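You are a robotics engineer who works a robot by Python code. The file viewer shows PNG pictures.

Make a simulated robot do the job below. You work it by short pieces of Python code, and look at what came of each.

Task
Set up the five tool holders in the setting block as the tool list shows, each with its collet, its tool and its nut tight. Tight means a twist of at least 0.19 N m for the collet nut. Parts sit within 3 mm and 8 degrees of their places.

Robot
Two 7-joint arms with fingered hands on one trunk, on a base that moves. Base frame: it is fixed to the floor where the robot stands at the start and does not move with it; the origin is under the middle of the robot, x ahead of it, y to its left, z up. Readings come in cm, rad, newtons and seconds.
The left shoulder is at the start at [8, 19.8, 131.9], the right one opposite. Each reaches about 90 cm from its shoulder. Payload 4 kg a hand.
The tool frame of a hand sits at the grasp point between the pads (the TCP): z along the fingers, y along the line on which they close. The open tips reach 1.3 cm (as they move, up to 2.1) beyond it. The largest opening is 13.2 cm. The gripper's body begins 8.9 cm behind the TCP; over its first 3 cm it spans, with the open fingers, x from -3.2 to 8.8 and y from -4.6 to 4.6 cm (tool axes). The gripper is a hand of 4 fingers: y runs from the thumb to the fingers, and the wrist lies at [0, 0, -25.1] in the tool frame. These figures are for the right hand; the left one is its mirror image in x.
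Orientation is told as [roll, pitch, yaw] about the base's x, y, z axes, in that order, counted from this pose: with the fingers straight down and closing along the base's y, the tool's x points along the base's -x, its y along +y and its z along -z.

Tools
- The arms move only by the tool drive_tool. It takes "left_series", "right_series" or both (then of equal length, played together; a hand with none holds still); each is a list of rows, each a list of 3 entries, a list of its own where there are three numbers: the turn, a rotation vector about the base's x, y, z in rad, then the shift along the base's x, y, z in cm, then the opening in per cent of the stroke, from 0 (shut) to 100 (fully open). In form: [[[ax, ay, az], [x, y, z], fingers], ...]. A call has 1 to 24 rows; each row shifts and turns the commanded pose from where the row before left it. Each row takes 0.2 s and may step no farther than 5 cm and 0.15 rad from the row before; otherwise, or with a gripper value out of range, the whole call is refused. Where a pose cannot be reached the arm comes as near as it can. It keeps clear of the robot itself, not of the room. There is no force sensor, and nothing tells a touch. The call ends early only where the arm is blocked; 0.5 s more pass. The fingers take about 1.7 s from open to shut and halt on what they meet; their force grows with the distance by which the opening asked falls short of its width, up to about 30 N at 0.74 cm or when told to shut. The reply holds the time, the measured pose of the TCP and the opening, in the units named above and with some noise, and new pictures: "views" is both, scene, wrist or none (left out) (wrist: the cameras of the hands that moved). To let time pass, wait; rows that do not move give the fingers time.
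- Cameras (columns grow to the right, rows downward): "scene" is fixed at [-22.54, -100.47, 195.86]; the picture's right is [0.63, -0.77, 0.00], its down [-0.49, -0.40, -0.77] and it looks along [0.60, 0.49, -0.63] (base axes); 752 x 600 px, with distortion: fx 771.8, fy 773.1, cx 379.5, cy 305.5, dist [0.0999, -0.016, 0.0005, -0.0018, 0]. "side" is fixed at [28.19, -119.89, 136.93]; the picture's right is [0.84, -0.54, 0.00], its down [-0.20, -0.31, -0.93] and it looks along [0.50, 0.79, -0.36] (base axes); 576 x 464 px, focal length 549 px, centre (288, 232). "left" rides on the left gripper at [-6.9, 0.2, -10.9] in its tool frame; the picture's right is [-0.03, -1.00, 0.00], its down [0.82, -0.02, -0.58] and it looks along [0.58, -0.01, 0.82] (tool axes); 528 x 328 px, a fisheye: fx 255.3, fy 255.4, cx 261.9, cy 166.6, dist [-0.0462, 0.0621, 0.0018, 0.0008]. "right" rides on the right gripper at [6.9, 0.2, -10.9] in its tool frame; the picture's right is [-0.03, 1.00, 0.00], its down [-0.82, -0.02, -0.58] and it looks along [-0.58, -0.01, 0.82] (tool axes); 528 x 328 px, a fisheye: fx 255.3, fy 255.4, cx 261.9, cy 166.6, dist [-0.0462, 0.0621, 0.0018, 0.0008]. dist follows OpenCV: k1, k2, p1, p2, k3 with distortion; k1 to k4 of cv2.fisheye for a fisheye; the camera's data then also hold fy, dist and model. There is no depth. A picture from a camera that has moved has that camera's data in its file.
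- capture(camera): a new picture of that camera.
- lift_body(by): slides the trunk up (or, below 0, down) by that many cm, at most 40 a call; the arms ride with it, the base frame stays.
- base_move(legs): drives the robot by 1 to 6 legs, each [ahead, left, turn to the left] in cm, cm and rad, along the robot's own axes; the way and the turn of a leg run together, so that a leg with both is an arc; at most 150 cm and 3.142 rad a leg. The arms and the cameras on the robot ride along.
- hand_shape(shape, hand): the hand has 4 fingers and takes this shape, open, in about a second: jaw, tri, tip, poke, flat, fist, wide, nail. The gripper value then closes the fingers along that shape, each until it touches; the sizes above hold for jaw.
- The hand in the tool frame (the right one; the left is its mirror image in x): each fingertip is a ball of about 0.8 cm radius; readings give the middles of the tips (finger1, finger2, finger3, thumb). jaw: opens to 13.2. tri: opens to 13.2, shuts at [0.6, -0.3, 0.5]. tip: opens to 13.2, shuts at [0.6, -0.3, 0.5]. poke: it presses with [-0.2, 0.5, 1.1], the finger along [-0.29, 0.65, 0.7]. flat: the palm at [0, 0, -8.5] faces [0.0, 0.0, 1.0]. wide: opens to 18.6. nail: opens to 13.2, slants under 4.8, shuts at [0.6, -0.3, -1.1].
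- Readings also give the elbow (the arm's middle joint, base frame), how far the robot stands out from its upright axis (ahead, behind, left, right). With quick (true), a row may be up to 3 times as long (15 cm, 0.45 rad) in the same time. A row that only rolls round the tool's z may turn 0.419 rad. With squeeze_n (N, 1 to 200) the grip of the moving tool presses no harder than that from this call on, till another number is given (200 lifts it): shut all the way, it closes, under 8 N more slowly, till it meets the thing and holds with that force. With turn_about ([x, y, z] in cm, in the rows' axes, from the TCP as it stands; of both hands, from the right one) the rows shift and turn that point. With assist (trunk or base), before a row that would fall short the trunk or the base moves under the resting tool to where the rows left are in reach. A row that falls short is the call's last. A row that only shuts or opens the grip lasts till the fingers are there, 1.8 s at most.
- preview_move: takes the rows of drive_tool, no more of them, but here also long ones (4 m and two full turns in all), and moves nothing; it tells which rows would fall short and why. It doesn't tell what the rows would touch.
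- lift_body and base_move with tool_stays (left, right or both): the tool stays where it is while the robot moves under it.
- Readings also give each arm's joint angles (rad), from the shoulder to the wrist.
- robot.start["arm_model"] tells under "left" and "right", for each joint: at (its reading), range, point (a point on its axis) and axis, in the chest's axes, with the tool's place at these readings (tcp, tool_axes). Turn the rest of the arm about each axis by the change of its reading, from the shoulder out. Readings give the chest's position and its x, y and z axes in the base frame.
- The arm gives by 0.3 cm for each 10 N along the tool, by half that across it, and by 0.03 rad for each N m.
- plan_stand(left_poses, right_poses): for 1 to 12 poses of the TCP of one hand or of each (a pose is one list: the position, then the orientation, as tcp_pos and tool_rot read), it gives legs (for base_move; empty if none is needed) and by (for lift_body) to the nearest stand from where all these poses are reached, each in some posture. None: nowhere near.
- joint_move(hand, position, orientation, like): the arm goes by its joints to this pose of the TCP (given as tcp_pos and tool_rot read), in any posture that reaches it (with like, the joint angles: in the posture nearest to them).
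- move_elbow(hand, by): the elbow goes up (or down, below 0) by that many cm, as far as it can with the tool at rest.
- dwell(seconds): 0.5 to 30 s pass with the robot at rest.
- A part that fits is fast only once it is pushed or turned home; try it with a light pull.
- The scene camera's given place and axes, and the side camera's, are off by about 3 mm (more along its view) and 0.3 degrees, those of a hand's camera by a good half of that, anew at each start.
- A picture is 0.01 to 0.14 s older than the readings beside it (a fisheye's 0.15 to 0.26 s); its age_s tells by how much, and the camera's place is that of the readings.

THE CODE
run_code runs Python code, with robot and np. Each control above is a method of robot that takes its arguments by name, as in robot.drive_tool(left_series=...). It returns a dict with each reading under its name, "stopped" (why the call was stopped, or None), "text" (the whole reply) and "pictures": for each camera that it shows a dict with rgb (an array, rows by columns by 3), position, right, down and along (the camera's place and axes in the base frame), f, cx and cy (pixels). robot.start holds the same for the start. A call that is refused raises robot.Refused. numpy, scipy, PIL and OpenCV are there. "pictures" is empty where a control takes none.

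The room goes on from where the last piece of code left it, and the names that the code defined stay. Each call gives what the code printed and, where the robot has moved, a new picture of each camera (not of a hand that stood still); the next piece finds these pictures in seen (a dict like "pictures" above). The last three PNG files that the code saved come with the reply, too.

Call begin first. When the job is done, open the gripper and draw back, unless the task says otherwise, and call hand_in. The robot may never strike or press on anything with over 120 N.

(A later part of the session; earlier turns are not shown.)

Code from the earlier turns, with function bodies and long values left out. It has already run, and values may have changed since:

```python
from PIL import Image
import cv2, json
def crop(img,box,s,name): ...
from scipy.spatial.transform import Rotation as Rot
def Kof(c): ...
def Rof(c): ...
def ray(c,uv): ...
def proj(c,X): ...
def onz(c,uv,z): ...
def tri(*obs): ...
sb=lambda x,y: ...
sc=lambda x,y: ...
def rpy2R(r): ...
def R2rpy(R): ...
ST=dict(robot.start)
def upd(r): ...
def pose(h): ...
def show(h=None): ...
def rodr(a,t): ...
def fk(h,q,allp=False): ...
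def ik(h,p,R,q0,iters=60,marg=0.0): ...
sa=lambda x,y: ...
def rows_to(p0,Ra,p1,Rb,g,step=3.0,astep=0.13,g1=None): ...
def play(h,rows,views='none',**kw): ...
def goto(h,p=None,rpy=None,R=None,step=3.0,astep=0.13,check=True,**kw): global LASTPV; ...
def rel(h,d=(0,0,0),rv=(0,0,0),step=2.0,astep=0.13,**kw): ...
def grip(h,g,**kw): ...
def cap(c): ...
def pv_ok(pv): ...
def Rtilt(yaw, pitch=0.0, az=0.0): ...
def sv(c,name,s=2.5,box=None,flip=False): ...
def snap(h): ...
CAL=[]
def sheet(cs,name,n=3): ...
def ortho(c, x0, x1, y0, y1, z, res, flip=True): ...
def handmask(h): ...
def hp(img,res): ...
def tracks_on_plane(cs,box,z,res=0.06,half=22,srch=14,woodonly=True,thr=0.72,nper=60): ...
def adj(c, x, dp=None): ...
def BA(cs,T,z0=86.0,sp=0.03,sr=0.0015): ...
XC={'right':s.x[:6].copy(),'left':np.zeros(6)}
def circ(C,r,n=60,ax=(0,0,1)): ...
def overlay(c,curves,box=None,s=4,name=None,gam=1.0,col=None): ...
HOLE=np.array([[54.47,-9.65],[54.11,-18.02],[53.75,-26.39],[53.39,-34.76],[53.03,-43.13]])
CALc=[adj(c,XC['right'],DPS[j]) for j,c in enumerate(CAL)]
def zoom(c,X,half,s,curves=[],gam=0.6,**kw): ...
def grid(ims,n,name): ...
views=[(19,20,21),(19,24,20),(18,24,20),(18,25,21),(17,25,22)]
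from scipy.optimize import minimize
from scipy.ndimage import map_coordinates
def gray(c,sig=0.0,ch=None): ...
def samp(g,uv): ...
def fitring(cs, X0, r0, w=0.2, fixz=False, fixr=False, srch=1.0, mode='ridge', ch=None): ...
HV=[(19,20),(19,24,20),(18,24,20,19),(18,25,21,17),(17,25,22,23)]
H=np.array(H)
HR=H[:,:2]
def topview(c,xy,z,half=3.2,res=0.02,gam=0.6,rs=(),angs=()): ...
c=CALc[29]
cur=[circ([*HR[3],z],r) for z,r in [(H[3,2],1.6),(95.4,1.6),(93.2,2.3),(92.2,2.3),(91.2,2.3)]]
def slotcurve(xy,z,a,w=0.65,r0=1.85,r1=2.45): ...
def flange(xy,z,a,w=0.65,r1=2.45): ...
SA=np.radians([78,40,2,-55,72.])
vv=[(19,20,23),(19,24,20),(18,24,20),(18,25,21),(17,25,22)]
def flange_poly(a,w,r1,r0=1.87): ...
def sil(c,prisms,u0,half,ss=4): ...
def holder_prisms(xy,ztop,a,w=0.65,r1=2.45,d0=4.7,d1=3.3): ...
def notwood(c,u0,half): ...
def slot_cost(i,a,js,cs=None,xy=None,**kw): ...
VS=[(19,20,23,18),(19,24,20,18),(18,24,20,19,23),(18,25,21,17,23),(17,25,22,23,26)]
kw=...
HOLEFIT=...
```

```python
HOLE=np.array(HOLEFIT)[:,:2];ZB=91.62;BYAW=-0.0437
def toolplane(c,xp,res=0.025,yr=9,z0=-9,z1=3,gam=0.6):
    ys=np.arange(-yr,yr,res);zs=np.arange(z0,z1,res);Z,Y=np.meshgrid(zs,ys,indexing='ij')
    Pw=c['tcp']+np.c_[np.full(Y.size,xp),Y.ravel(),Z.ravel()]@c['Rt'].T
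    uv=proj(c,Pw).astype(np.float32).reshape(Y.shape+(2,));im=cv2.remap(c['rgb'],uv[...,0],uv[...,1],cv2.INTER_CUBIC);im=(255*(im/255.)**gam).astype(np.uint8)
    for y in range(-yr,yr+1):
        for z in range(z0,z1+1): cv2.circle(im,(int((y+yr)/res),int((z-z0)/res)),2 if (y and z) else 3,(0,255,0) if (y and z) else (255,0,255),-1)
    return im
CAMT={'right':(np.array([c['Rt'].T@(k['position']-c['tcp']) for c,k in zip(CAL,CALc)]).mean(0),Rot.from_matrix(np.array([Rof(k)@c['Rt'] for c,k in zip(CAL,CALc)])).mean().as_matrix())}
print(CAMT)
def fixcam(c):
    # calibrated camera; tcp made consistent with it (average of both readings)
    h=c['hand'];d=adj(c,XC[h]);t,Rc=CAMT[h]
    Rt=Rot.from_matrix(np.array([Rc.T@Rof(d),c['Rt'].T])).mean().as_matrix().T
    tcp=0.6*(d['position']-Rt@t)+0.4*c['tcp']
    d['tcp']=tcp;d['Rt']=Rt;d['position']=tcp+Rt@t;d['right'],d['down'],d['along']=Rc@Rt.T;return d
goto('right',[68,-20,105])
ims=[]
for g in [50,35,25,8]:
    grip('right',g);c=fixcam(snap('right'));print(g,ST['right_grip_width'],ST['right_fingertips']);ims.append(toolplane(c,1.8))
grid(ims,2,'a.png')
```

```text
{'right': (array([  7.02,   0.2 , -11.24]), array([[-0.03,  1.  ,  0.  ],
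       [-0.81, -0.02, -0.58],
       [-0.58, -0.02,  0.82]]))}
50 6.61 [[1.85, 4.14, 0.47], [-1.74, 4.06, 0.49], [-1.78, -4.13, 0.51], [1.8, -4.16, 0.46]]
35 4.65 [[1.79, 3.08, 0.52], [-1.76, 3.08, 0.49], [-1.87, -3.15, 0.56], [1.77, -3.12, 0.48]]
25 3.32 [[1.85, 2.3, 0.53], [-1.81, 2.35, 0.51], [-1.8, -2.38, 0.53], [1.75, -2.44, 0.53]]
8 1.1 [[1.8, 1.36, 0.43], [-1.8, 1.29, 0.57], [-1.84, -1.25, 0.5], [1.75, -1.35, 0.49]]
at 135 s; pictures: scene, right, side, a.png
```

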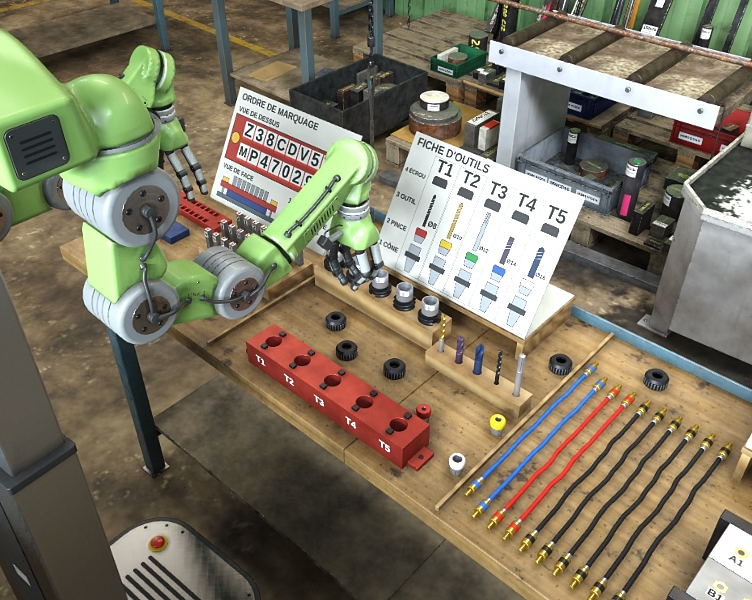

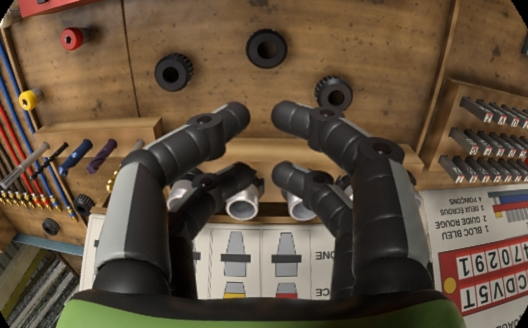

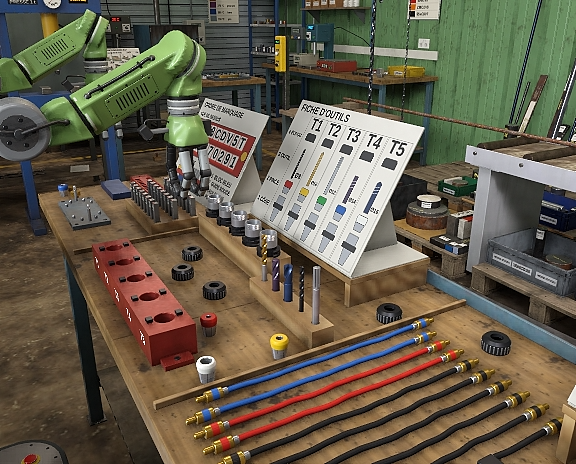

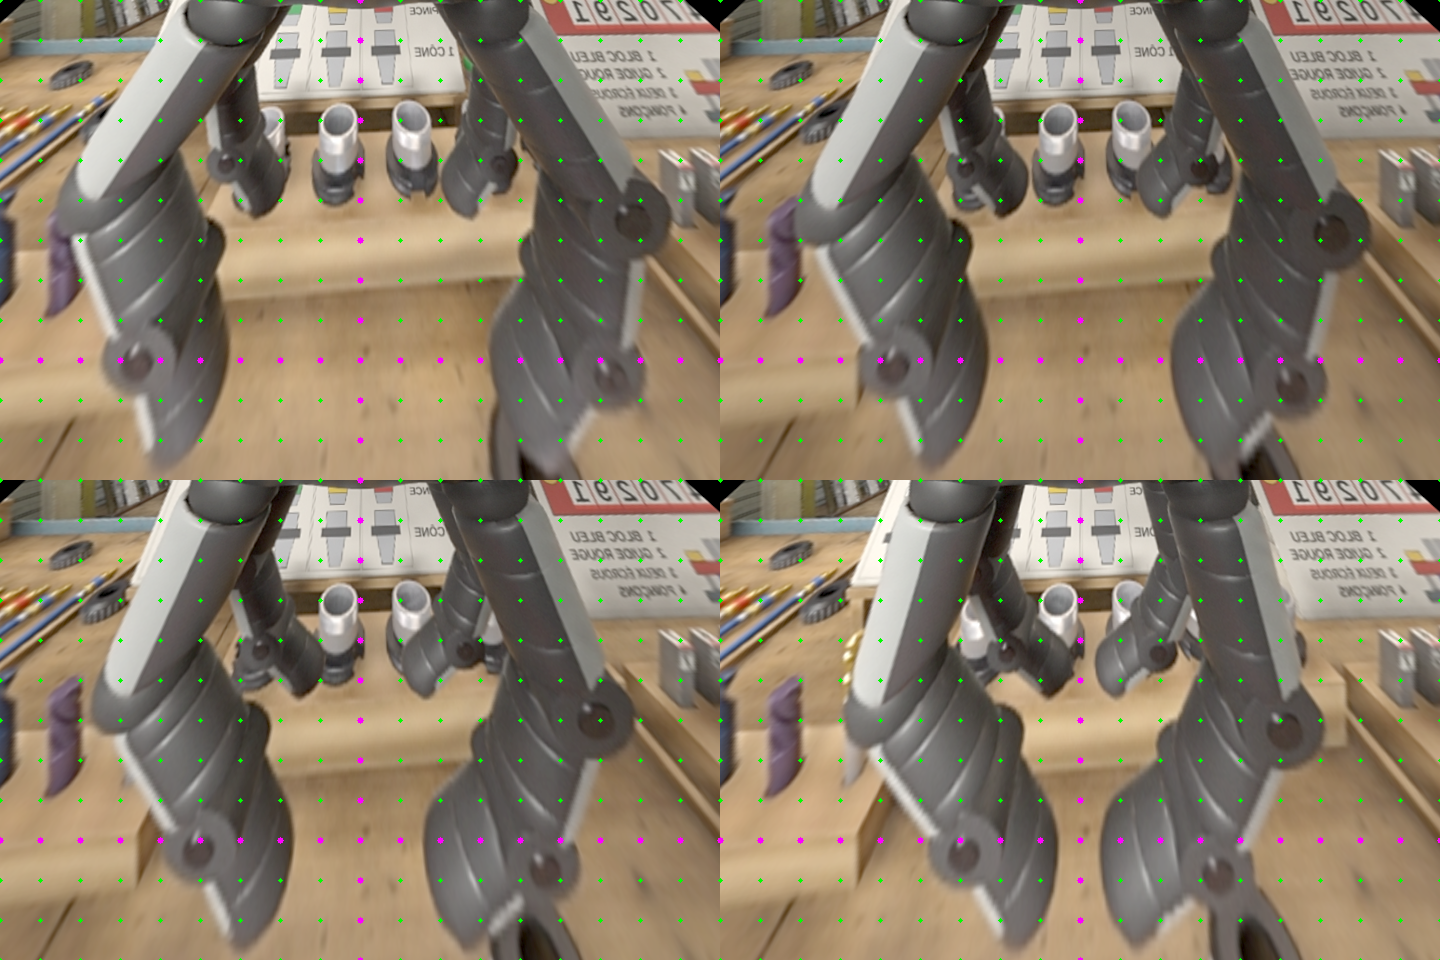

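```python
def look(h='right'): return fixcam(snap(h))
def intool(c,X): return c['Rt'].T@(np.array(X)-c['tcp'])
def yawof(c): return R2rpy(c['Rt'])[2]
grip('right',27)
i=2;yg=BYAW+(SA[i]-BYAW)
goto('right',[*HR[i],103],rpy=[0,0,yg]);goto('right',[*HR[i],98.8],rpy=[0,0,yg],step=1.5)
c=look();v,q=fitring([c],[*HR[i],96.25],1.58,fixz=True,fixr=True,srch=0.3);print(v,q,c['tcp'],R2rpy(c['Rt']),intool(c,v[:3]))
v2,q=fitring([c],v[:3],1.58,fixr=True,srch=0);print(v2,q)
overlay(c,[circ(v[:3],1.58)]+flange(v[:2],92.8,SA[i]),(130,40,400,260),4,'a.png',gam=0.7)
```

```text
[ 81.25 -15.58  96.25   1.58] 28.8465633392334 [ 81.33 -15.6   98.92] [-0.   -0.01 -0.05] [0.1  0.02 2.67]
[ 81.22 -15.58  96.3    1.58] 28.906679153442383
at 139 s; pictures: scene, right, side, a.png
```

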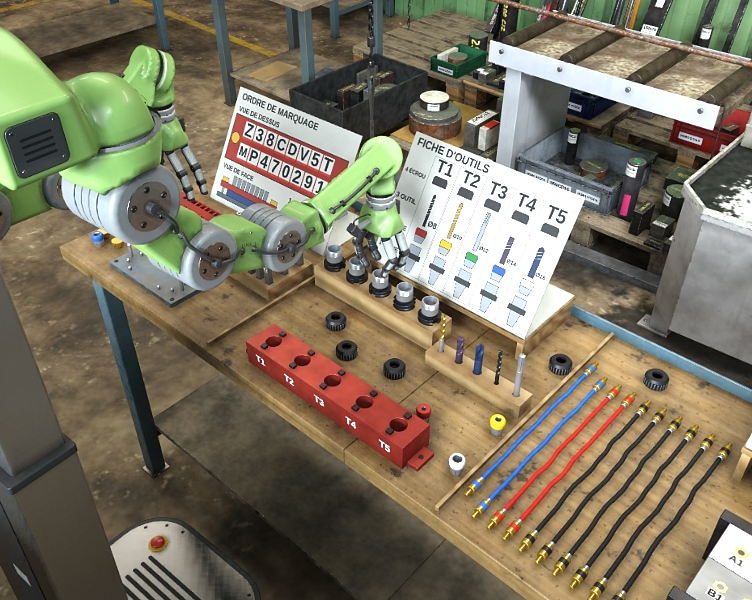

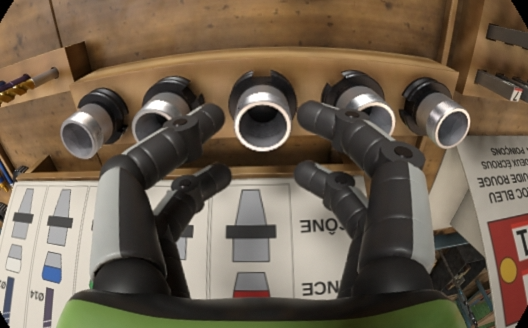

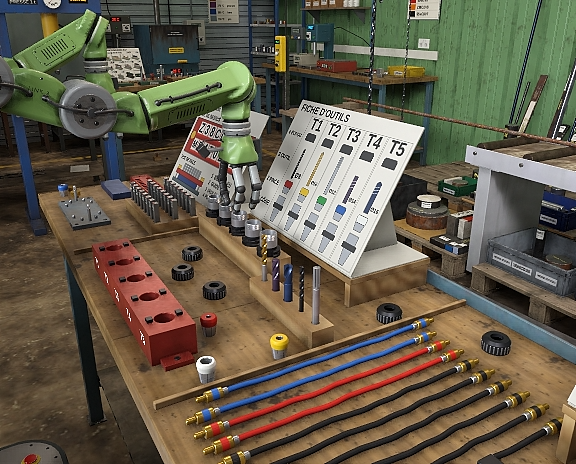

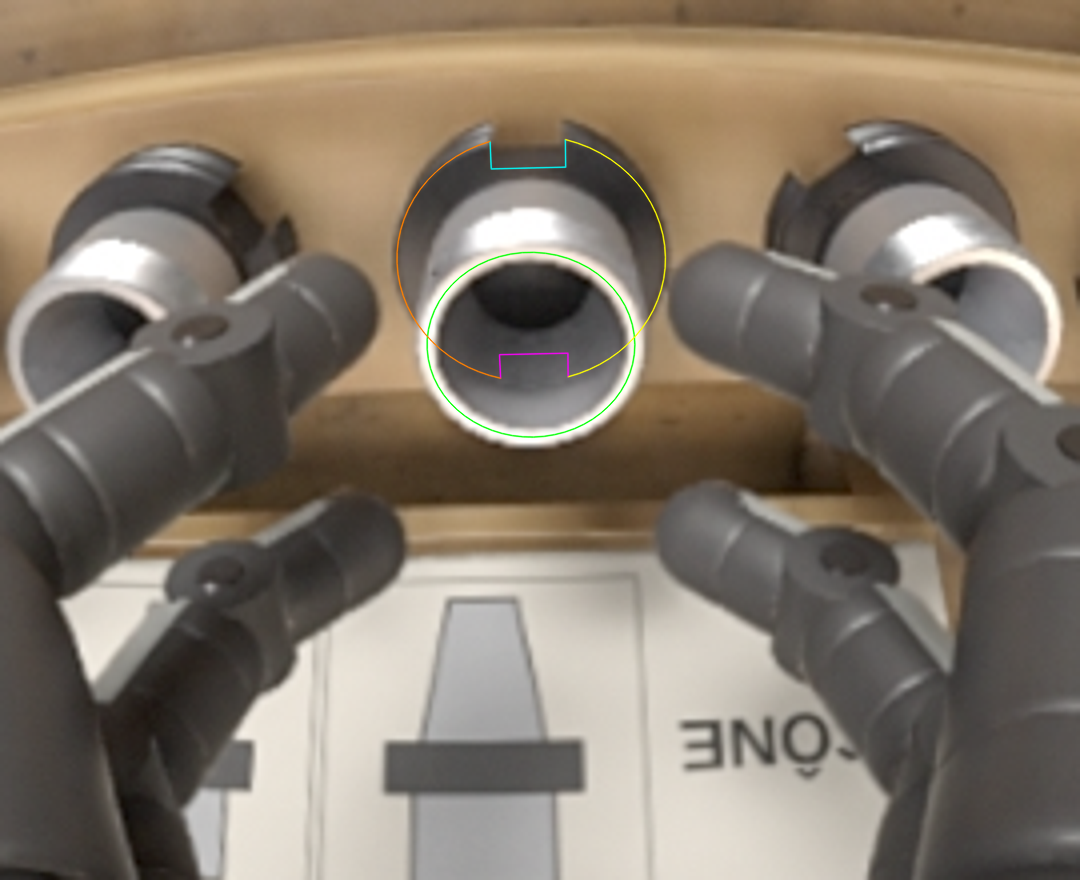

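```python
def fixrot(c,R): return Rot.from_matrix(R@c['Rt'].T).as_rotvec()
rel('right',np.r_[v[:2],95.45]-c['tcp'],rv=fixrot(c,rpy2R([0,0,yg])),step=0.9)
c1=look();v1,q=fitring([c1],[*HR[i],96.25],1.58,fixr=True,srch=0.3);print(v1,q,c1['tcp'],R2rpy(c1['Rt']),intool(c1,v1[:3]))
grip('right',0,squeeze_n=20)
c2=look();v2,q=fitring([c2],v1[:3],1.58,fixr=True,srch=0.3);print(v2,q,c2['tcp'],R2rpy(c2['Rt']),intool(c2,v2[:3]))
print(ST['right_grip_width'],ST['right_fingertips'])
grid([overlay(k,[circ(w[:3],1.58)],(160,50,370,230),3.5,gam=0.7) for k,w in ((c1,v1),(c2,v2))],2,'a.png')
```

```text
[ 81.34 -15.62  96.23   1.58] 30.288034439086914 [ 81.32 -15.67  95.34] [ 0.    0.   -0.05] [-0.02  0.06 -0.89]
[ 81.2  -15.58  96.24   1.58] 30.13226318359375 [ 81.16 -15.63  95.27] [ 0.    0.   -0.05] [-0.03  0.05 -0.97]
1.48 [[1.78, 1.38, 0.38], [-1.84, 1.31, 0.44], [-1.81, -1.14, 0.38], [1.95, -1.23, 0.34]]
at 143 s; pictures: scene, right, side, a.png
```

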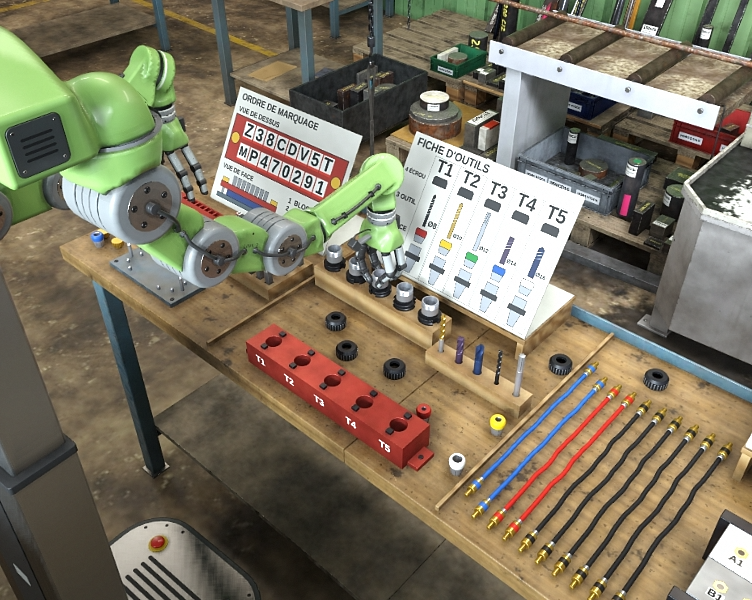

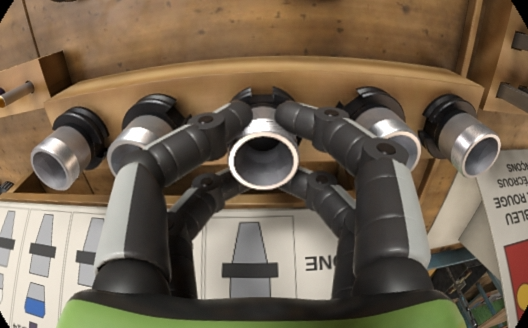

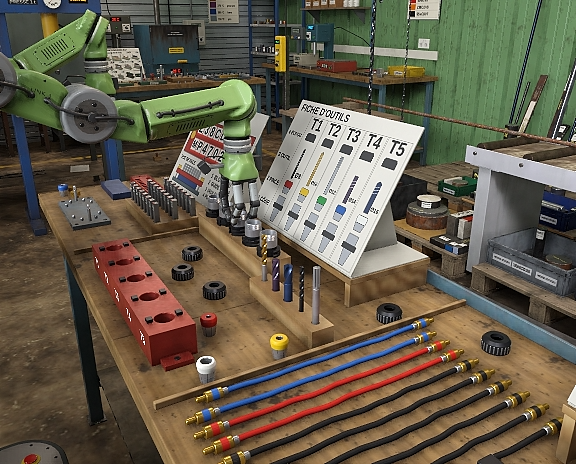

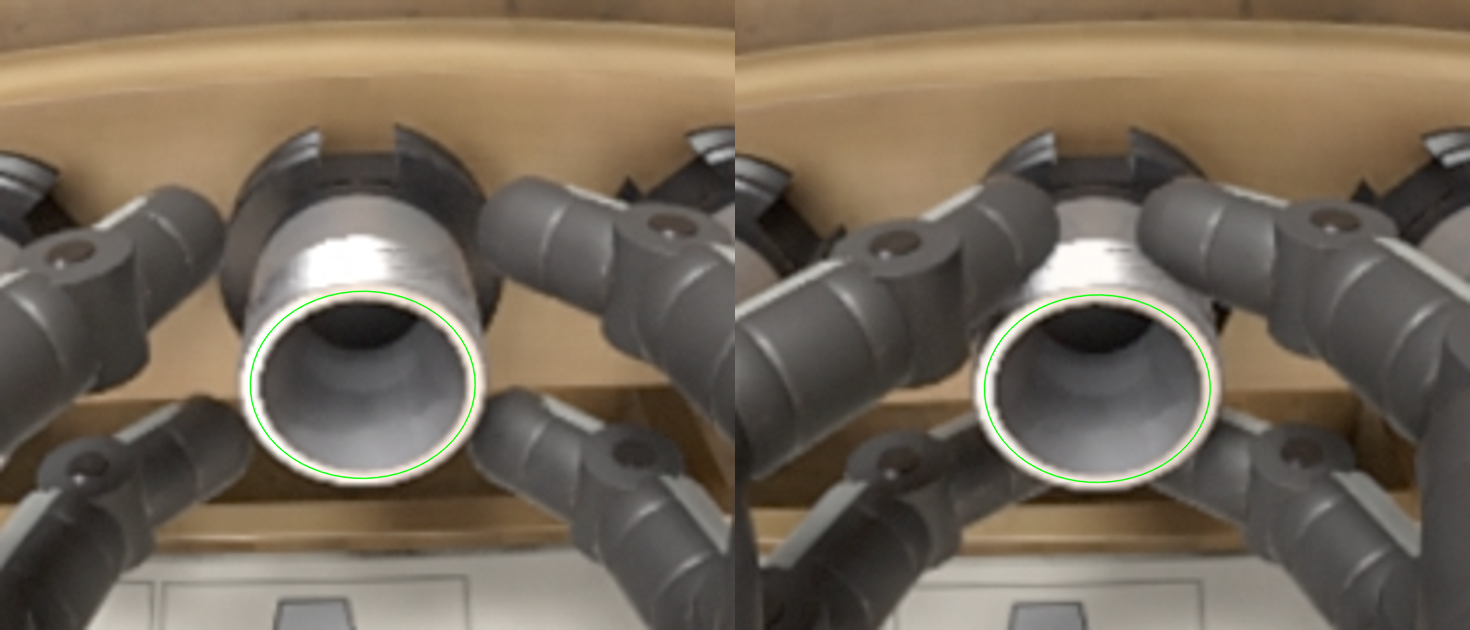

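```python
rel('right',[0,0,2],step=0.5);rel('right',[0,0,6],step=1.0)
def ring_tool(c,z0=-0.95,r=1.58,**kw):
    v,q=fitring([c],c['tcp']+c['Rt']@[0,0,z0],r,fixr=True,srch=0.3,**kw);return v,intool(c,v[:3]),q
c3=look();v3,t3,q=ring_tool(c3);print(t3,q,c3['tcp'],R2rpy(c3['Rt']),ST['right_grip_width'],ST['right_fingertips'])
a=overlay(c3,[circ(v3[:3],1.58)]+flange(v3[:2],v3[2]-3.45,SA[i]),(160,50,370,230),4,gam=0.7)
sd=cap('side');b=zoom(sd,v3[:3]-[0,0,3],45,8,[np.array([v3[:3],v3[:3]-[0,0,10]])],gam=0.8)
Image.fromarray(np.hstack([a,b])).save('a.png')
```

```text
[-0.07  0.04 -0.93] 30.3126277923584 [ 81.23 -15.56 103.32] [ 0.    0.   -0.05] 1.42 [[1.78, 1.38, 0.38], [-1.84, 1.31, 0.44], [-1.81, -1.14, 0.38], [1.95, -1.1, 0.39]]
at 147 s; pictures: scene, right, side, a.png
```

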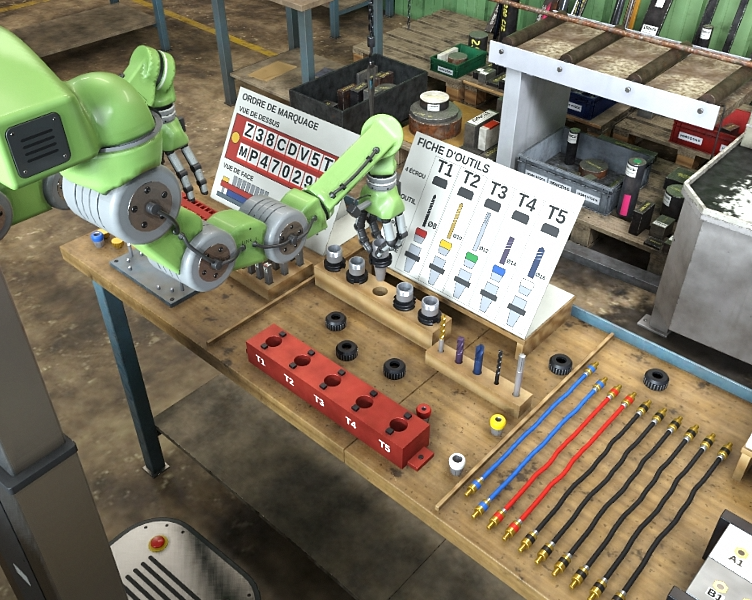

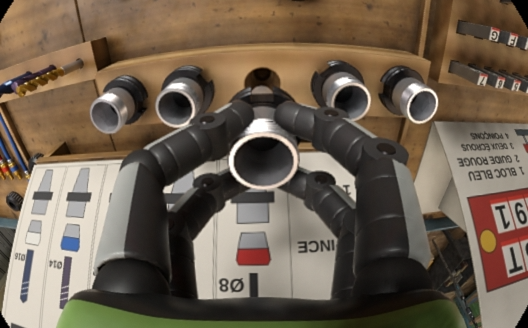

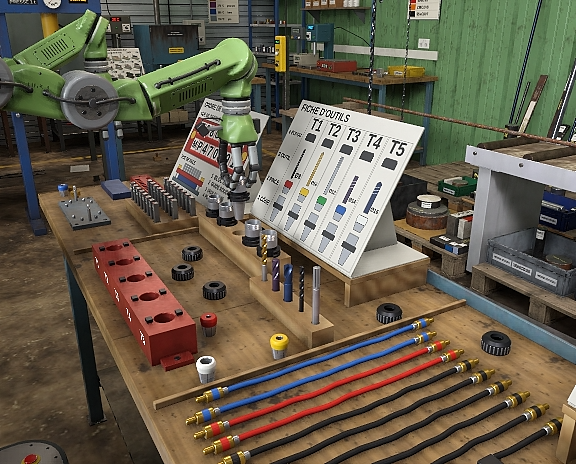

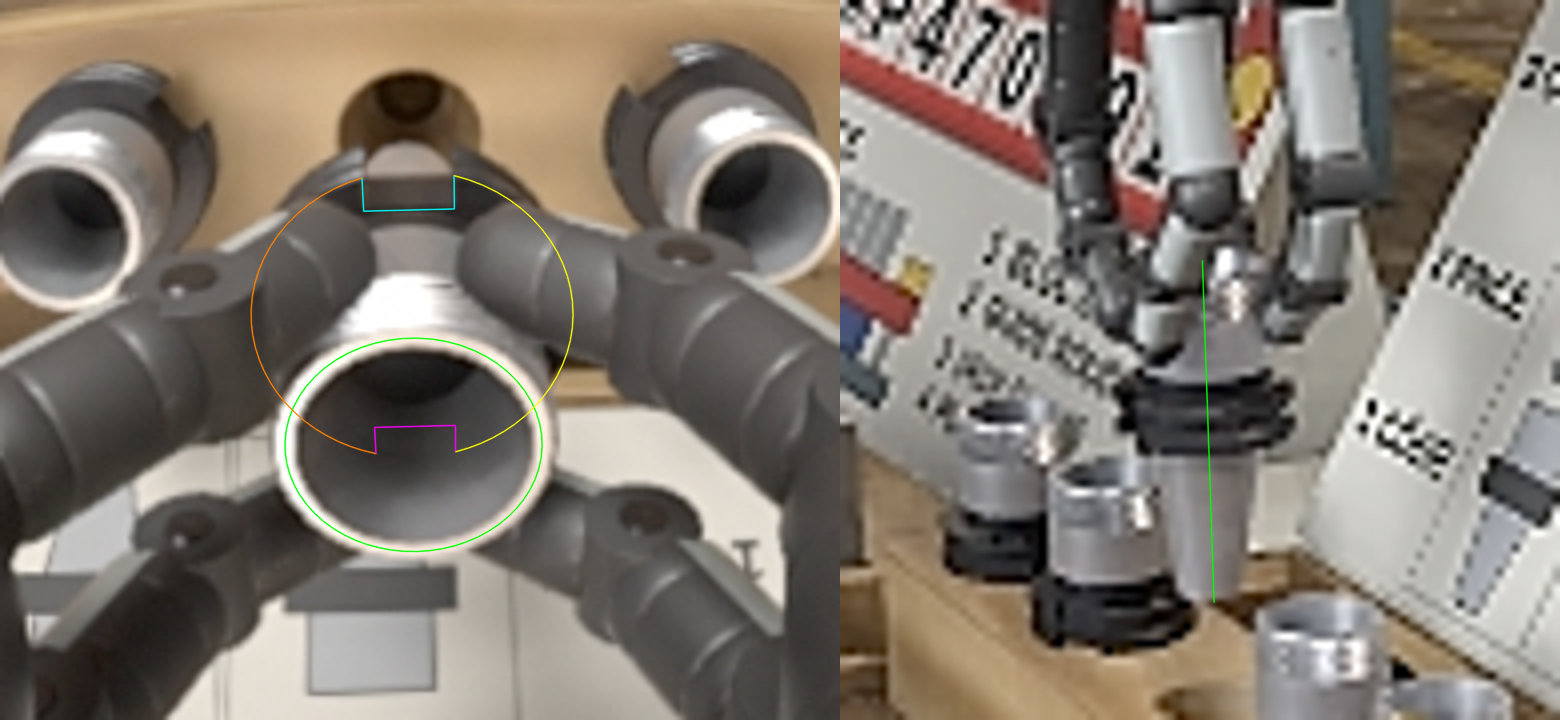

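```python
def keycurves(k,zs=(0.0,0.6)):
    out=[];u=np.array([np.cos(BYAW),np.sin(BYAW),0]);v_=np.array([-u[1],u[0],0])
    for sg in (1,-1):
        for z in zs:
            C=np.array([*HOLE[k],ZB+z]);out.append(np.array([C+sg*u*a+v_*b for a,b in [(2.0,.55),(3.0,.55),(3.0,-.55),(2.0,-.55),(2.0,.55)]]))
    return out
k=0;yp=yawof(c3)+(BYAW-SA[i]);print(yp)
goto('right',[*HOLE[k],103],rpy=[0,0,yp],step=2.5)
c=look();v,t,q=ring_tool(c);print(t,c['tcp'],R2rpy(c['Rt']),v)
print(fitring([c],[*HOLE[1],ZB],1.61,w=0.1,mode='out',srch=0.3,ch=[1,0,0],fixz=True,fixr=True),HOLE[1])
rel('right',np.r_[HOLE[k]-v[:2],97.6-v[2]],rv=fixrot(c,rpy2R([0,0,yp])),step=0.8)
c=look();v,t,q=ring_tool(c);print(t,c['tcp'],R2rpy(c['Rt']),v,HOLE[k]);show('right')
a=overlay(c,[circ(v[:3],1.58)]+keycurves(k),(190,50,340,200),6,'a.png',gam=0.7)
```

```text
-0.04069032106845573
[-0.05  0.04 -0.93] [ 54.29  -9.67 103.32] [-0.    0.   -0.05] [ 54.35  -9.63 104.25   1.58]
(array([ 53.98, -18.05,  91.62,   1.61]), np.float64(16.79570198059082)) [ 54.05 -18.03]
[-0.07  0.04 -0.91] [54.44 -9.63 96.57] [ 0.    0.   -0.03] [54.51 -9.59 97.48  1.58] [54.41 -9.6 ]
right [54.49, -9.65, 96.51] [0.003, 0.003, -0.033] w 1.36 q [-0.236, -0.614, 0.998, 1.517, 2.203, 2.442, 0.901] elb [25.05, -16.38, 115.21]
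t 154.3 base [17.12, 2.94, -0.001] chest [17.24, 2.96, 143.25] trunk [-84.2, -0.2]
at 154 s; pictures: scene, right, side, a.png
```

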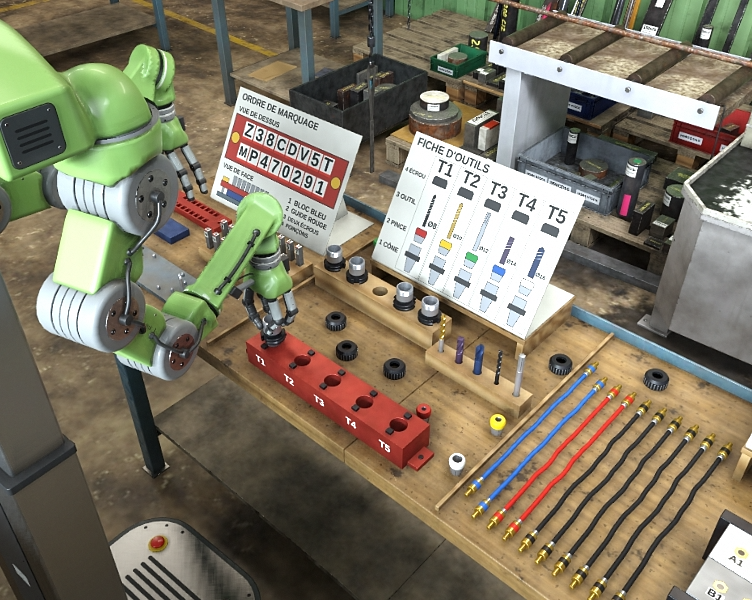

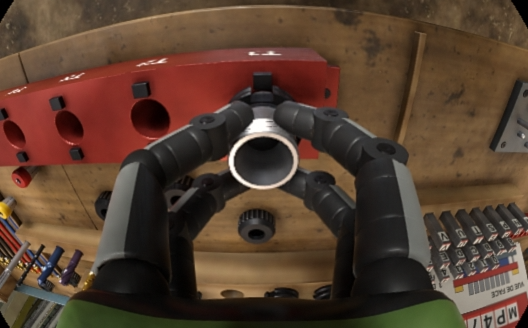

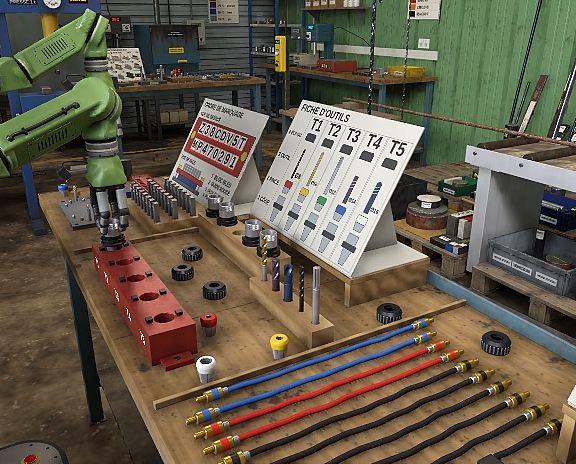

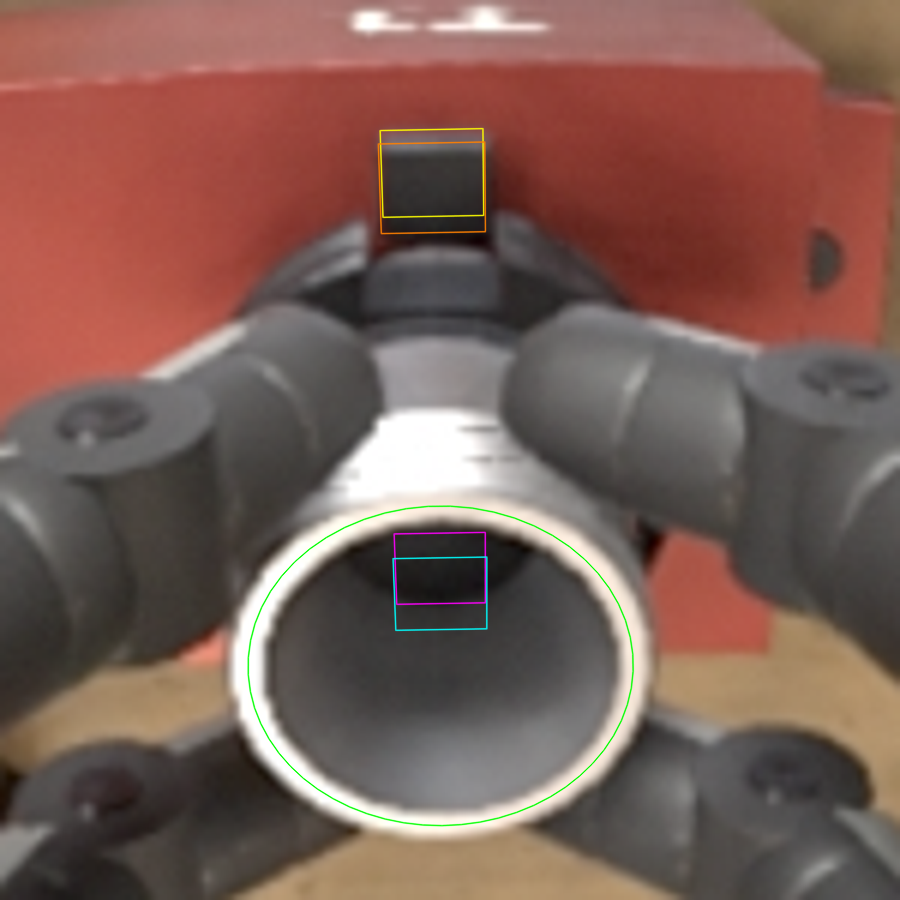

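```python
rel('right',[-0.1,0,-0.6],step=0.3)
for n in range(3):
    c=look();v,t,q=ring_tool(c);print(t,c['tcp'],v)
    rel('right',[0,0,-0.25],step=0.25)
c=look();v,t,q=ring_tool(c);print(t,c['tcp'],v)
a=overlay(c,[circ(v[:3],1.58)],(190,50,340,200),5,gam=0.7)
sd=cap('side');b=zoom(sd,v[:3]-[0,0,3],25,15,gam=0.8)
Image.fromarray(np.hstack([a,b])).save('a.png')
```

```text
[-0.07  0.04 -0.91] [54.42 -9.71 95.82] [54.49 -9.68 96.73  1.58]
[-0.06  0.04 -0.91] [54.4  -9.69 95.67] [54.47 -9.65 96.59  1.58]
[-0.06  0.04 -0.93] [54.35 -9.69 95.53] [54.41 -9.66 96.46  1.58]
[-0.04  0.04 -0.96] [54.36 -9.69 95.52] [54.4  -9.65 96.48  1.58]
at 160 s; pictures: scene, right, side, a.png
```

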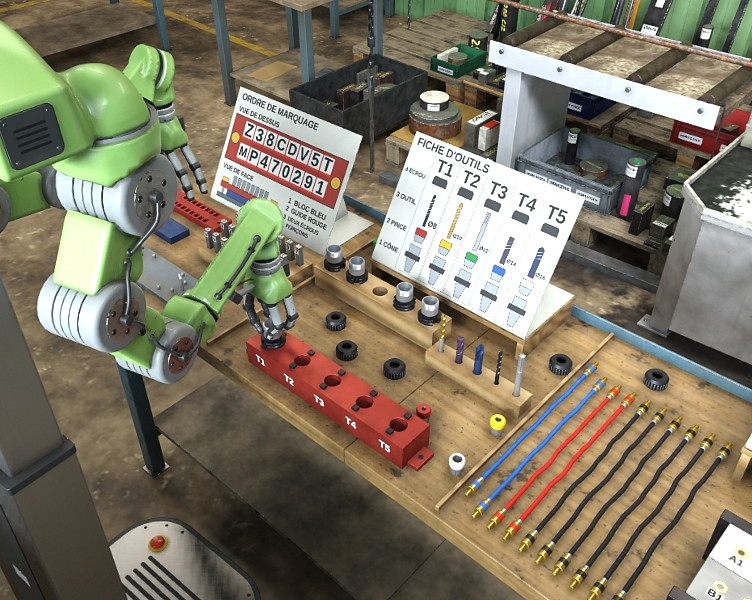

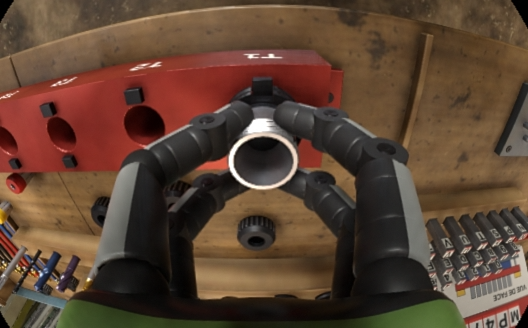

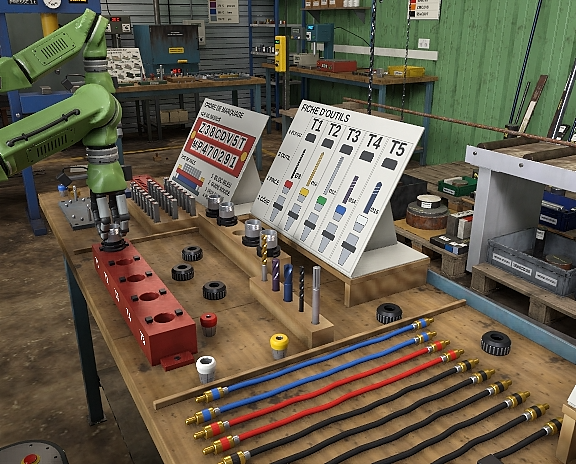

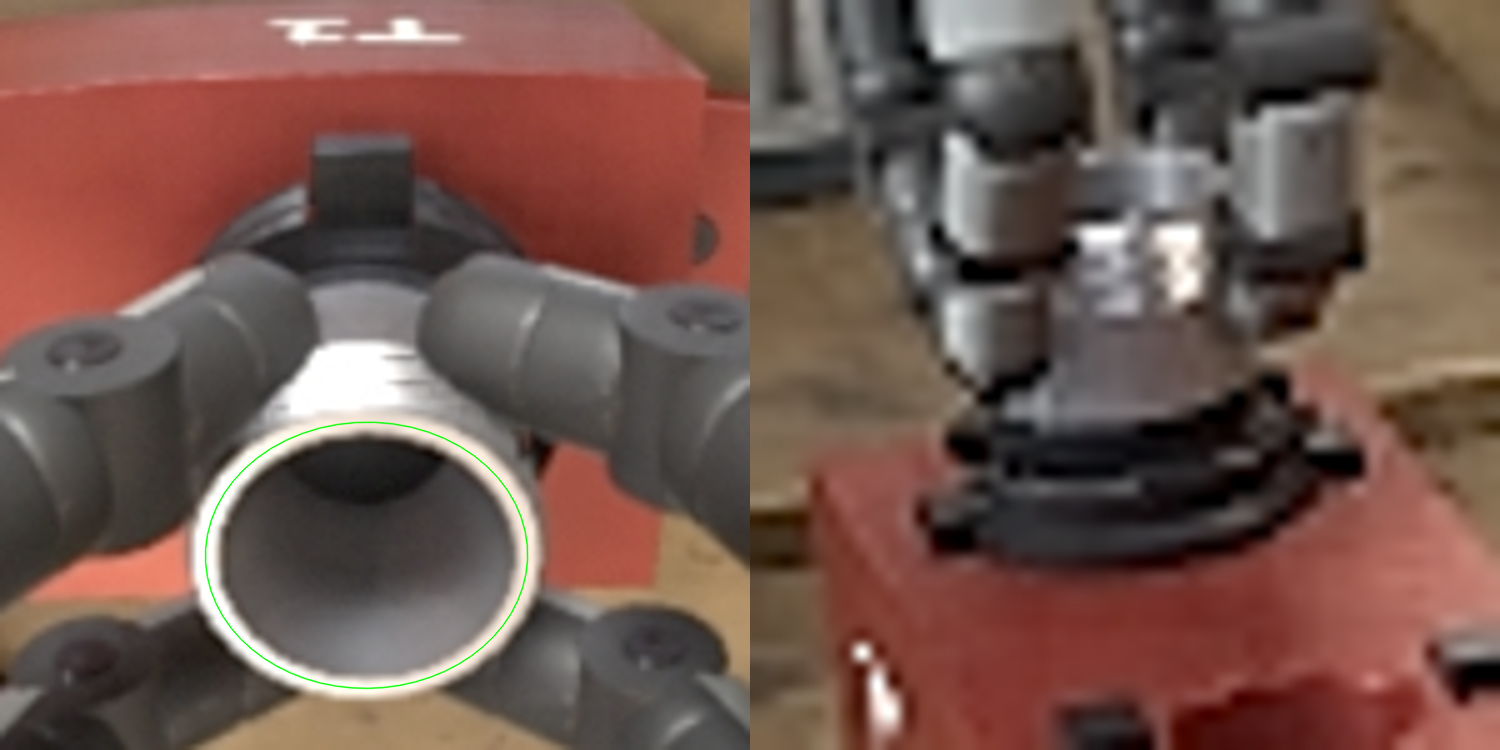

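```python
def release(h,g,up=5):
    grip(h,g);upd(robot.dwell(seconds=0.5));rel(h,[0,0,2],step=0.7);rel(h,[0,0,up-2],step=2)
release('right',28,7)
c=look();v,q=fitring([c],[*HOLE[0],96.4],1.58,fixr=True,srch=0.3);print('T1',v,q)
def wrap(a,p=np.pi): return (a+p/2)%p-p/2
def pick_holder(i,yg):
    goto('right',[pose('right')[0][0],pose('right')[0][1],103.5]) 
    goto('right',[*HR[i],103],rpy=[0,0,yg]);grip('right',26);goto('right',[*HR[i],98.8],rpy=[0,0,yg],step=1.5)
    c=look();v,q=fitring([c],[*HR[i],96.25],1.58,fixz=True,fixr=True,srch=0.3);print('hover',v,q,intool(c,v[:3]))
    assert q>18
    rel('right',np.r_[v[:2],95.5]-c['tcp'],rv=fixrot(c,rpy2R([0,0,yg])),step=0.9)
    c1=look();v1,t1,q=ring_tool(c1);print('down',t1,q,R2rpy(c1['Rt']))
    if np.hypot(*t1[:2])>0.12:
        d=c1['Rt']@[t1[0],t1[1],0];rel('right',d)
    grip('right',0,squeeze_n=20)
    c2=look();v2,t2,q=ring_tool(c2);print('shut',t2,q,ST['right_grip_width'],ST['right_fingertips'])
    assert 1.1<ST['right_grip_width']<2.0
    rel('right',[0,0,2],step=0.5);rel('right',[0,0,6],step=1.0)
    c3=look();v3,t3,q=ring_tool(c3);print('up',t3,q)
    return yawof(c2),[overlay(k,[],(160,50,370,230),2.5,gam=0.7) for k in (c1,c2,c3)]
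def holder_above(k,yp):
    p=pose('right')[0];goto('right',[68,p[1],103.3],step=2.5)
    goto('right',[62,HOLE[k][1],103.3],rpy=[0,0,yp],step=2.5)
    goto('right',[*HOLE[k],103],rpy=[0,0,yp],step=2)
    c=look();v,t,q=ring_tool(c)
    rel('right',np.r_[HOLE[k]-v[:2],97.7-v[2]],rv=fixrot(c,rpy2R([0,0,yp])),step=0.8)
    c=look();v,t,q=ring_tool(c);print('above',t,v,HOLE[k],yawof(c),yp)
    return c,v
i=1;k=1
yg=BYAW+wrap(SA[i]-BYAW);y2,ims=pick_holder(i,yg);grid(ims,3,'a.png')
yp=y2-wrap(SA[i]-BYAW)
c,v=holder_above(k,yp);overlay(c,[circ(v[:3],1.58)]+keycurves(k)[2:],(190,50,340,200),6,'b.png',gam=0.7)
```

```text
T1 [54.37 -9.72 96.48  1.58] 17.39214515686035
hover [81.48 -8.58 96.25  1.58] 9.51445484161377 [ 0.04 -0.01  2.62]
Traceback (most recent call last):
  File "code24", line 31, in <module>
    yg=BYAW+wrap(SA[i]-BYAW);y2,ims=pick_holder(i,yg);grid(ims,3,'a.png')
                                    ~~~~~~~~~~~^^^^^^
  File "code24", line 11, in pick_holder
    assert q>18
           ^^^^
AssertionError
at 172 s; pictures: scene, right, side
```

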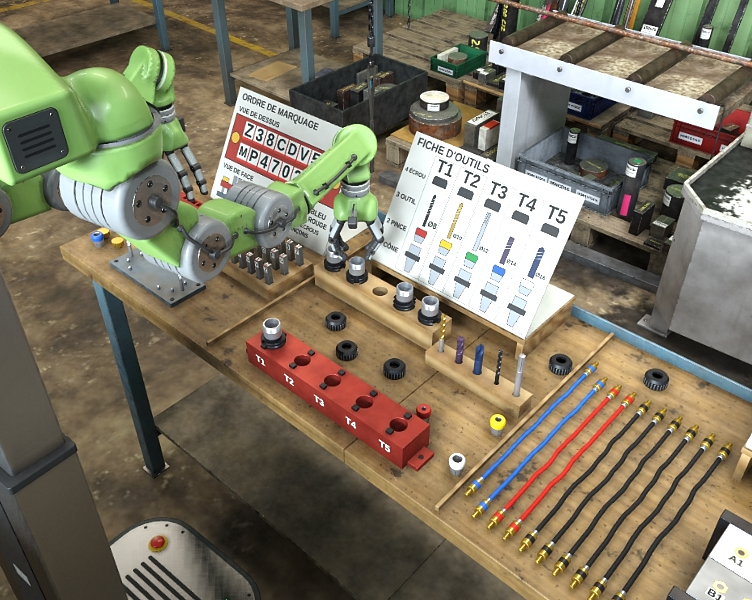

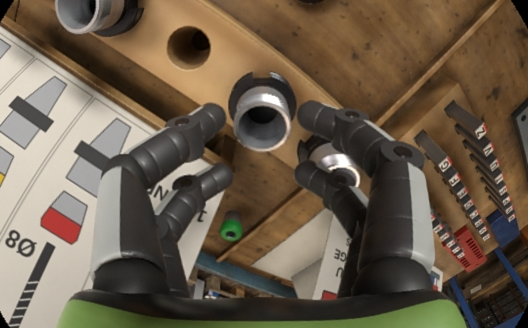

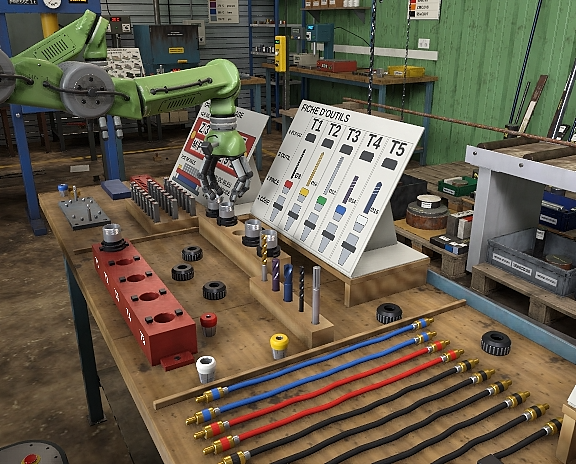

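```python
def pick_holder(i,yg):
    if np.linalg.norm(pose('right')[0][:2]-HR[i])>0.5:
        goto('right',[pose('right')[0][0],pose('right')[0][1],103.5]) 
        goto('right',[*HR[i],103],rpy=[0,0,yg]);grip('right',26);goto('right',[*HR[i],98.8],rpy=[0,0,yg],step=1.5)
    c=look();v,q=fitring([c],[*HR[i],96.25],1.58,fixz=True,fixr=True,srch=0.3);print('hover',v,q,intool(c,v[:3]))
    assert q>5 and np.linalg.norm(v[:2]-HR[i])<0.25
    rel('right',np.r_[v[:2],95.5]-c['tcp'],rv=fixrot(c,rpy2R([0,0,yg])),step=0.9)
    c1=look();v1,t1,q=ring_tool(c1);print('down',t1,q,R2rpy(c1['Rt']))
    if np.hypot(*t1[:2])>0.12:
        d=c1['Rt']@[t1[0],t1[1],0];rel('right',d)
    grip('right',0,squeeze_n=20)
    c2=look();v2,t2,q=ring_tool(c2);print('shut',t2,q,ST['right_grip_width'],ST['right_fingertips'])
    assert 1.1<ST['right_grip_width']<2.0
    rel('right',[0,0,2],step=0.5);rel('right',[0,0,6],step=1.0)
    c3=look();v3,t3,q=ring_tool(c3);print('up',t3,q)
    return yawof(c2),[overlay(k,[],(160,50,370,230),2.5,gam=0.7) for k in (c1,c2,c3)]
y2,ims=pick_holder(i,yg);grid(ims,3,'a.png')
yp=y2-wrap(SA[i]-BYAW)
c,v=holder_above(k,yp);overlay(c,[circ(v[:3],1.58)]+keycurves(k)[2:],(190,50,340,200),6,'b.png',gam=0.7)
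```

```text
hover [81.48 -8.58 96.25  1.58] 10.27893352508545 [ 0.05 -0.01  2.63]
down [ 0.    0.04 -0.66] 14.62414264678955 [-0.01 -0.01  0.66]
shut [-0.04  0.   -0.71] 14.303817749023438 1.3 [[1.77, 1.56, 0.36], [-1.87, 1.18, 0.38], [-1.81, -1.22, 0.43], [1.98, -1.19, 0.4]]
up [-0.07  0.01 -0.66] 17.31108283996582
above [-0.03 -0.02 -0.72] [ 54.15 -18.    97.44   1.58] [ 54.05 -18.03] -0.03831541077033402 -0.045283778246575146
at 188 s; pictures: scene, right, side, a.png, b.png
```

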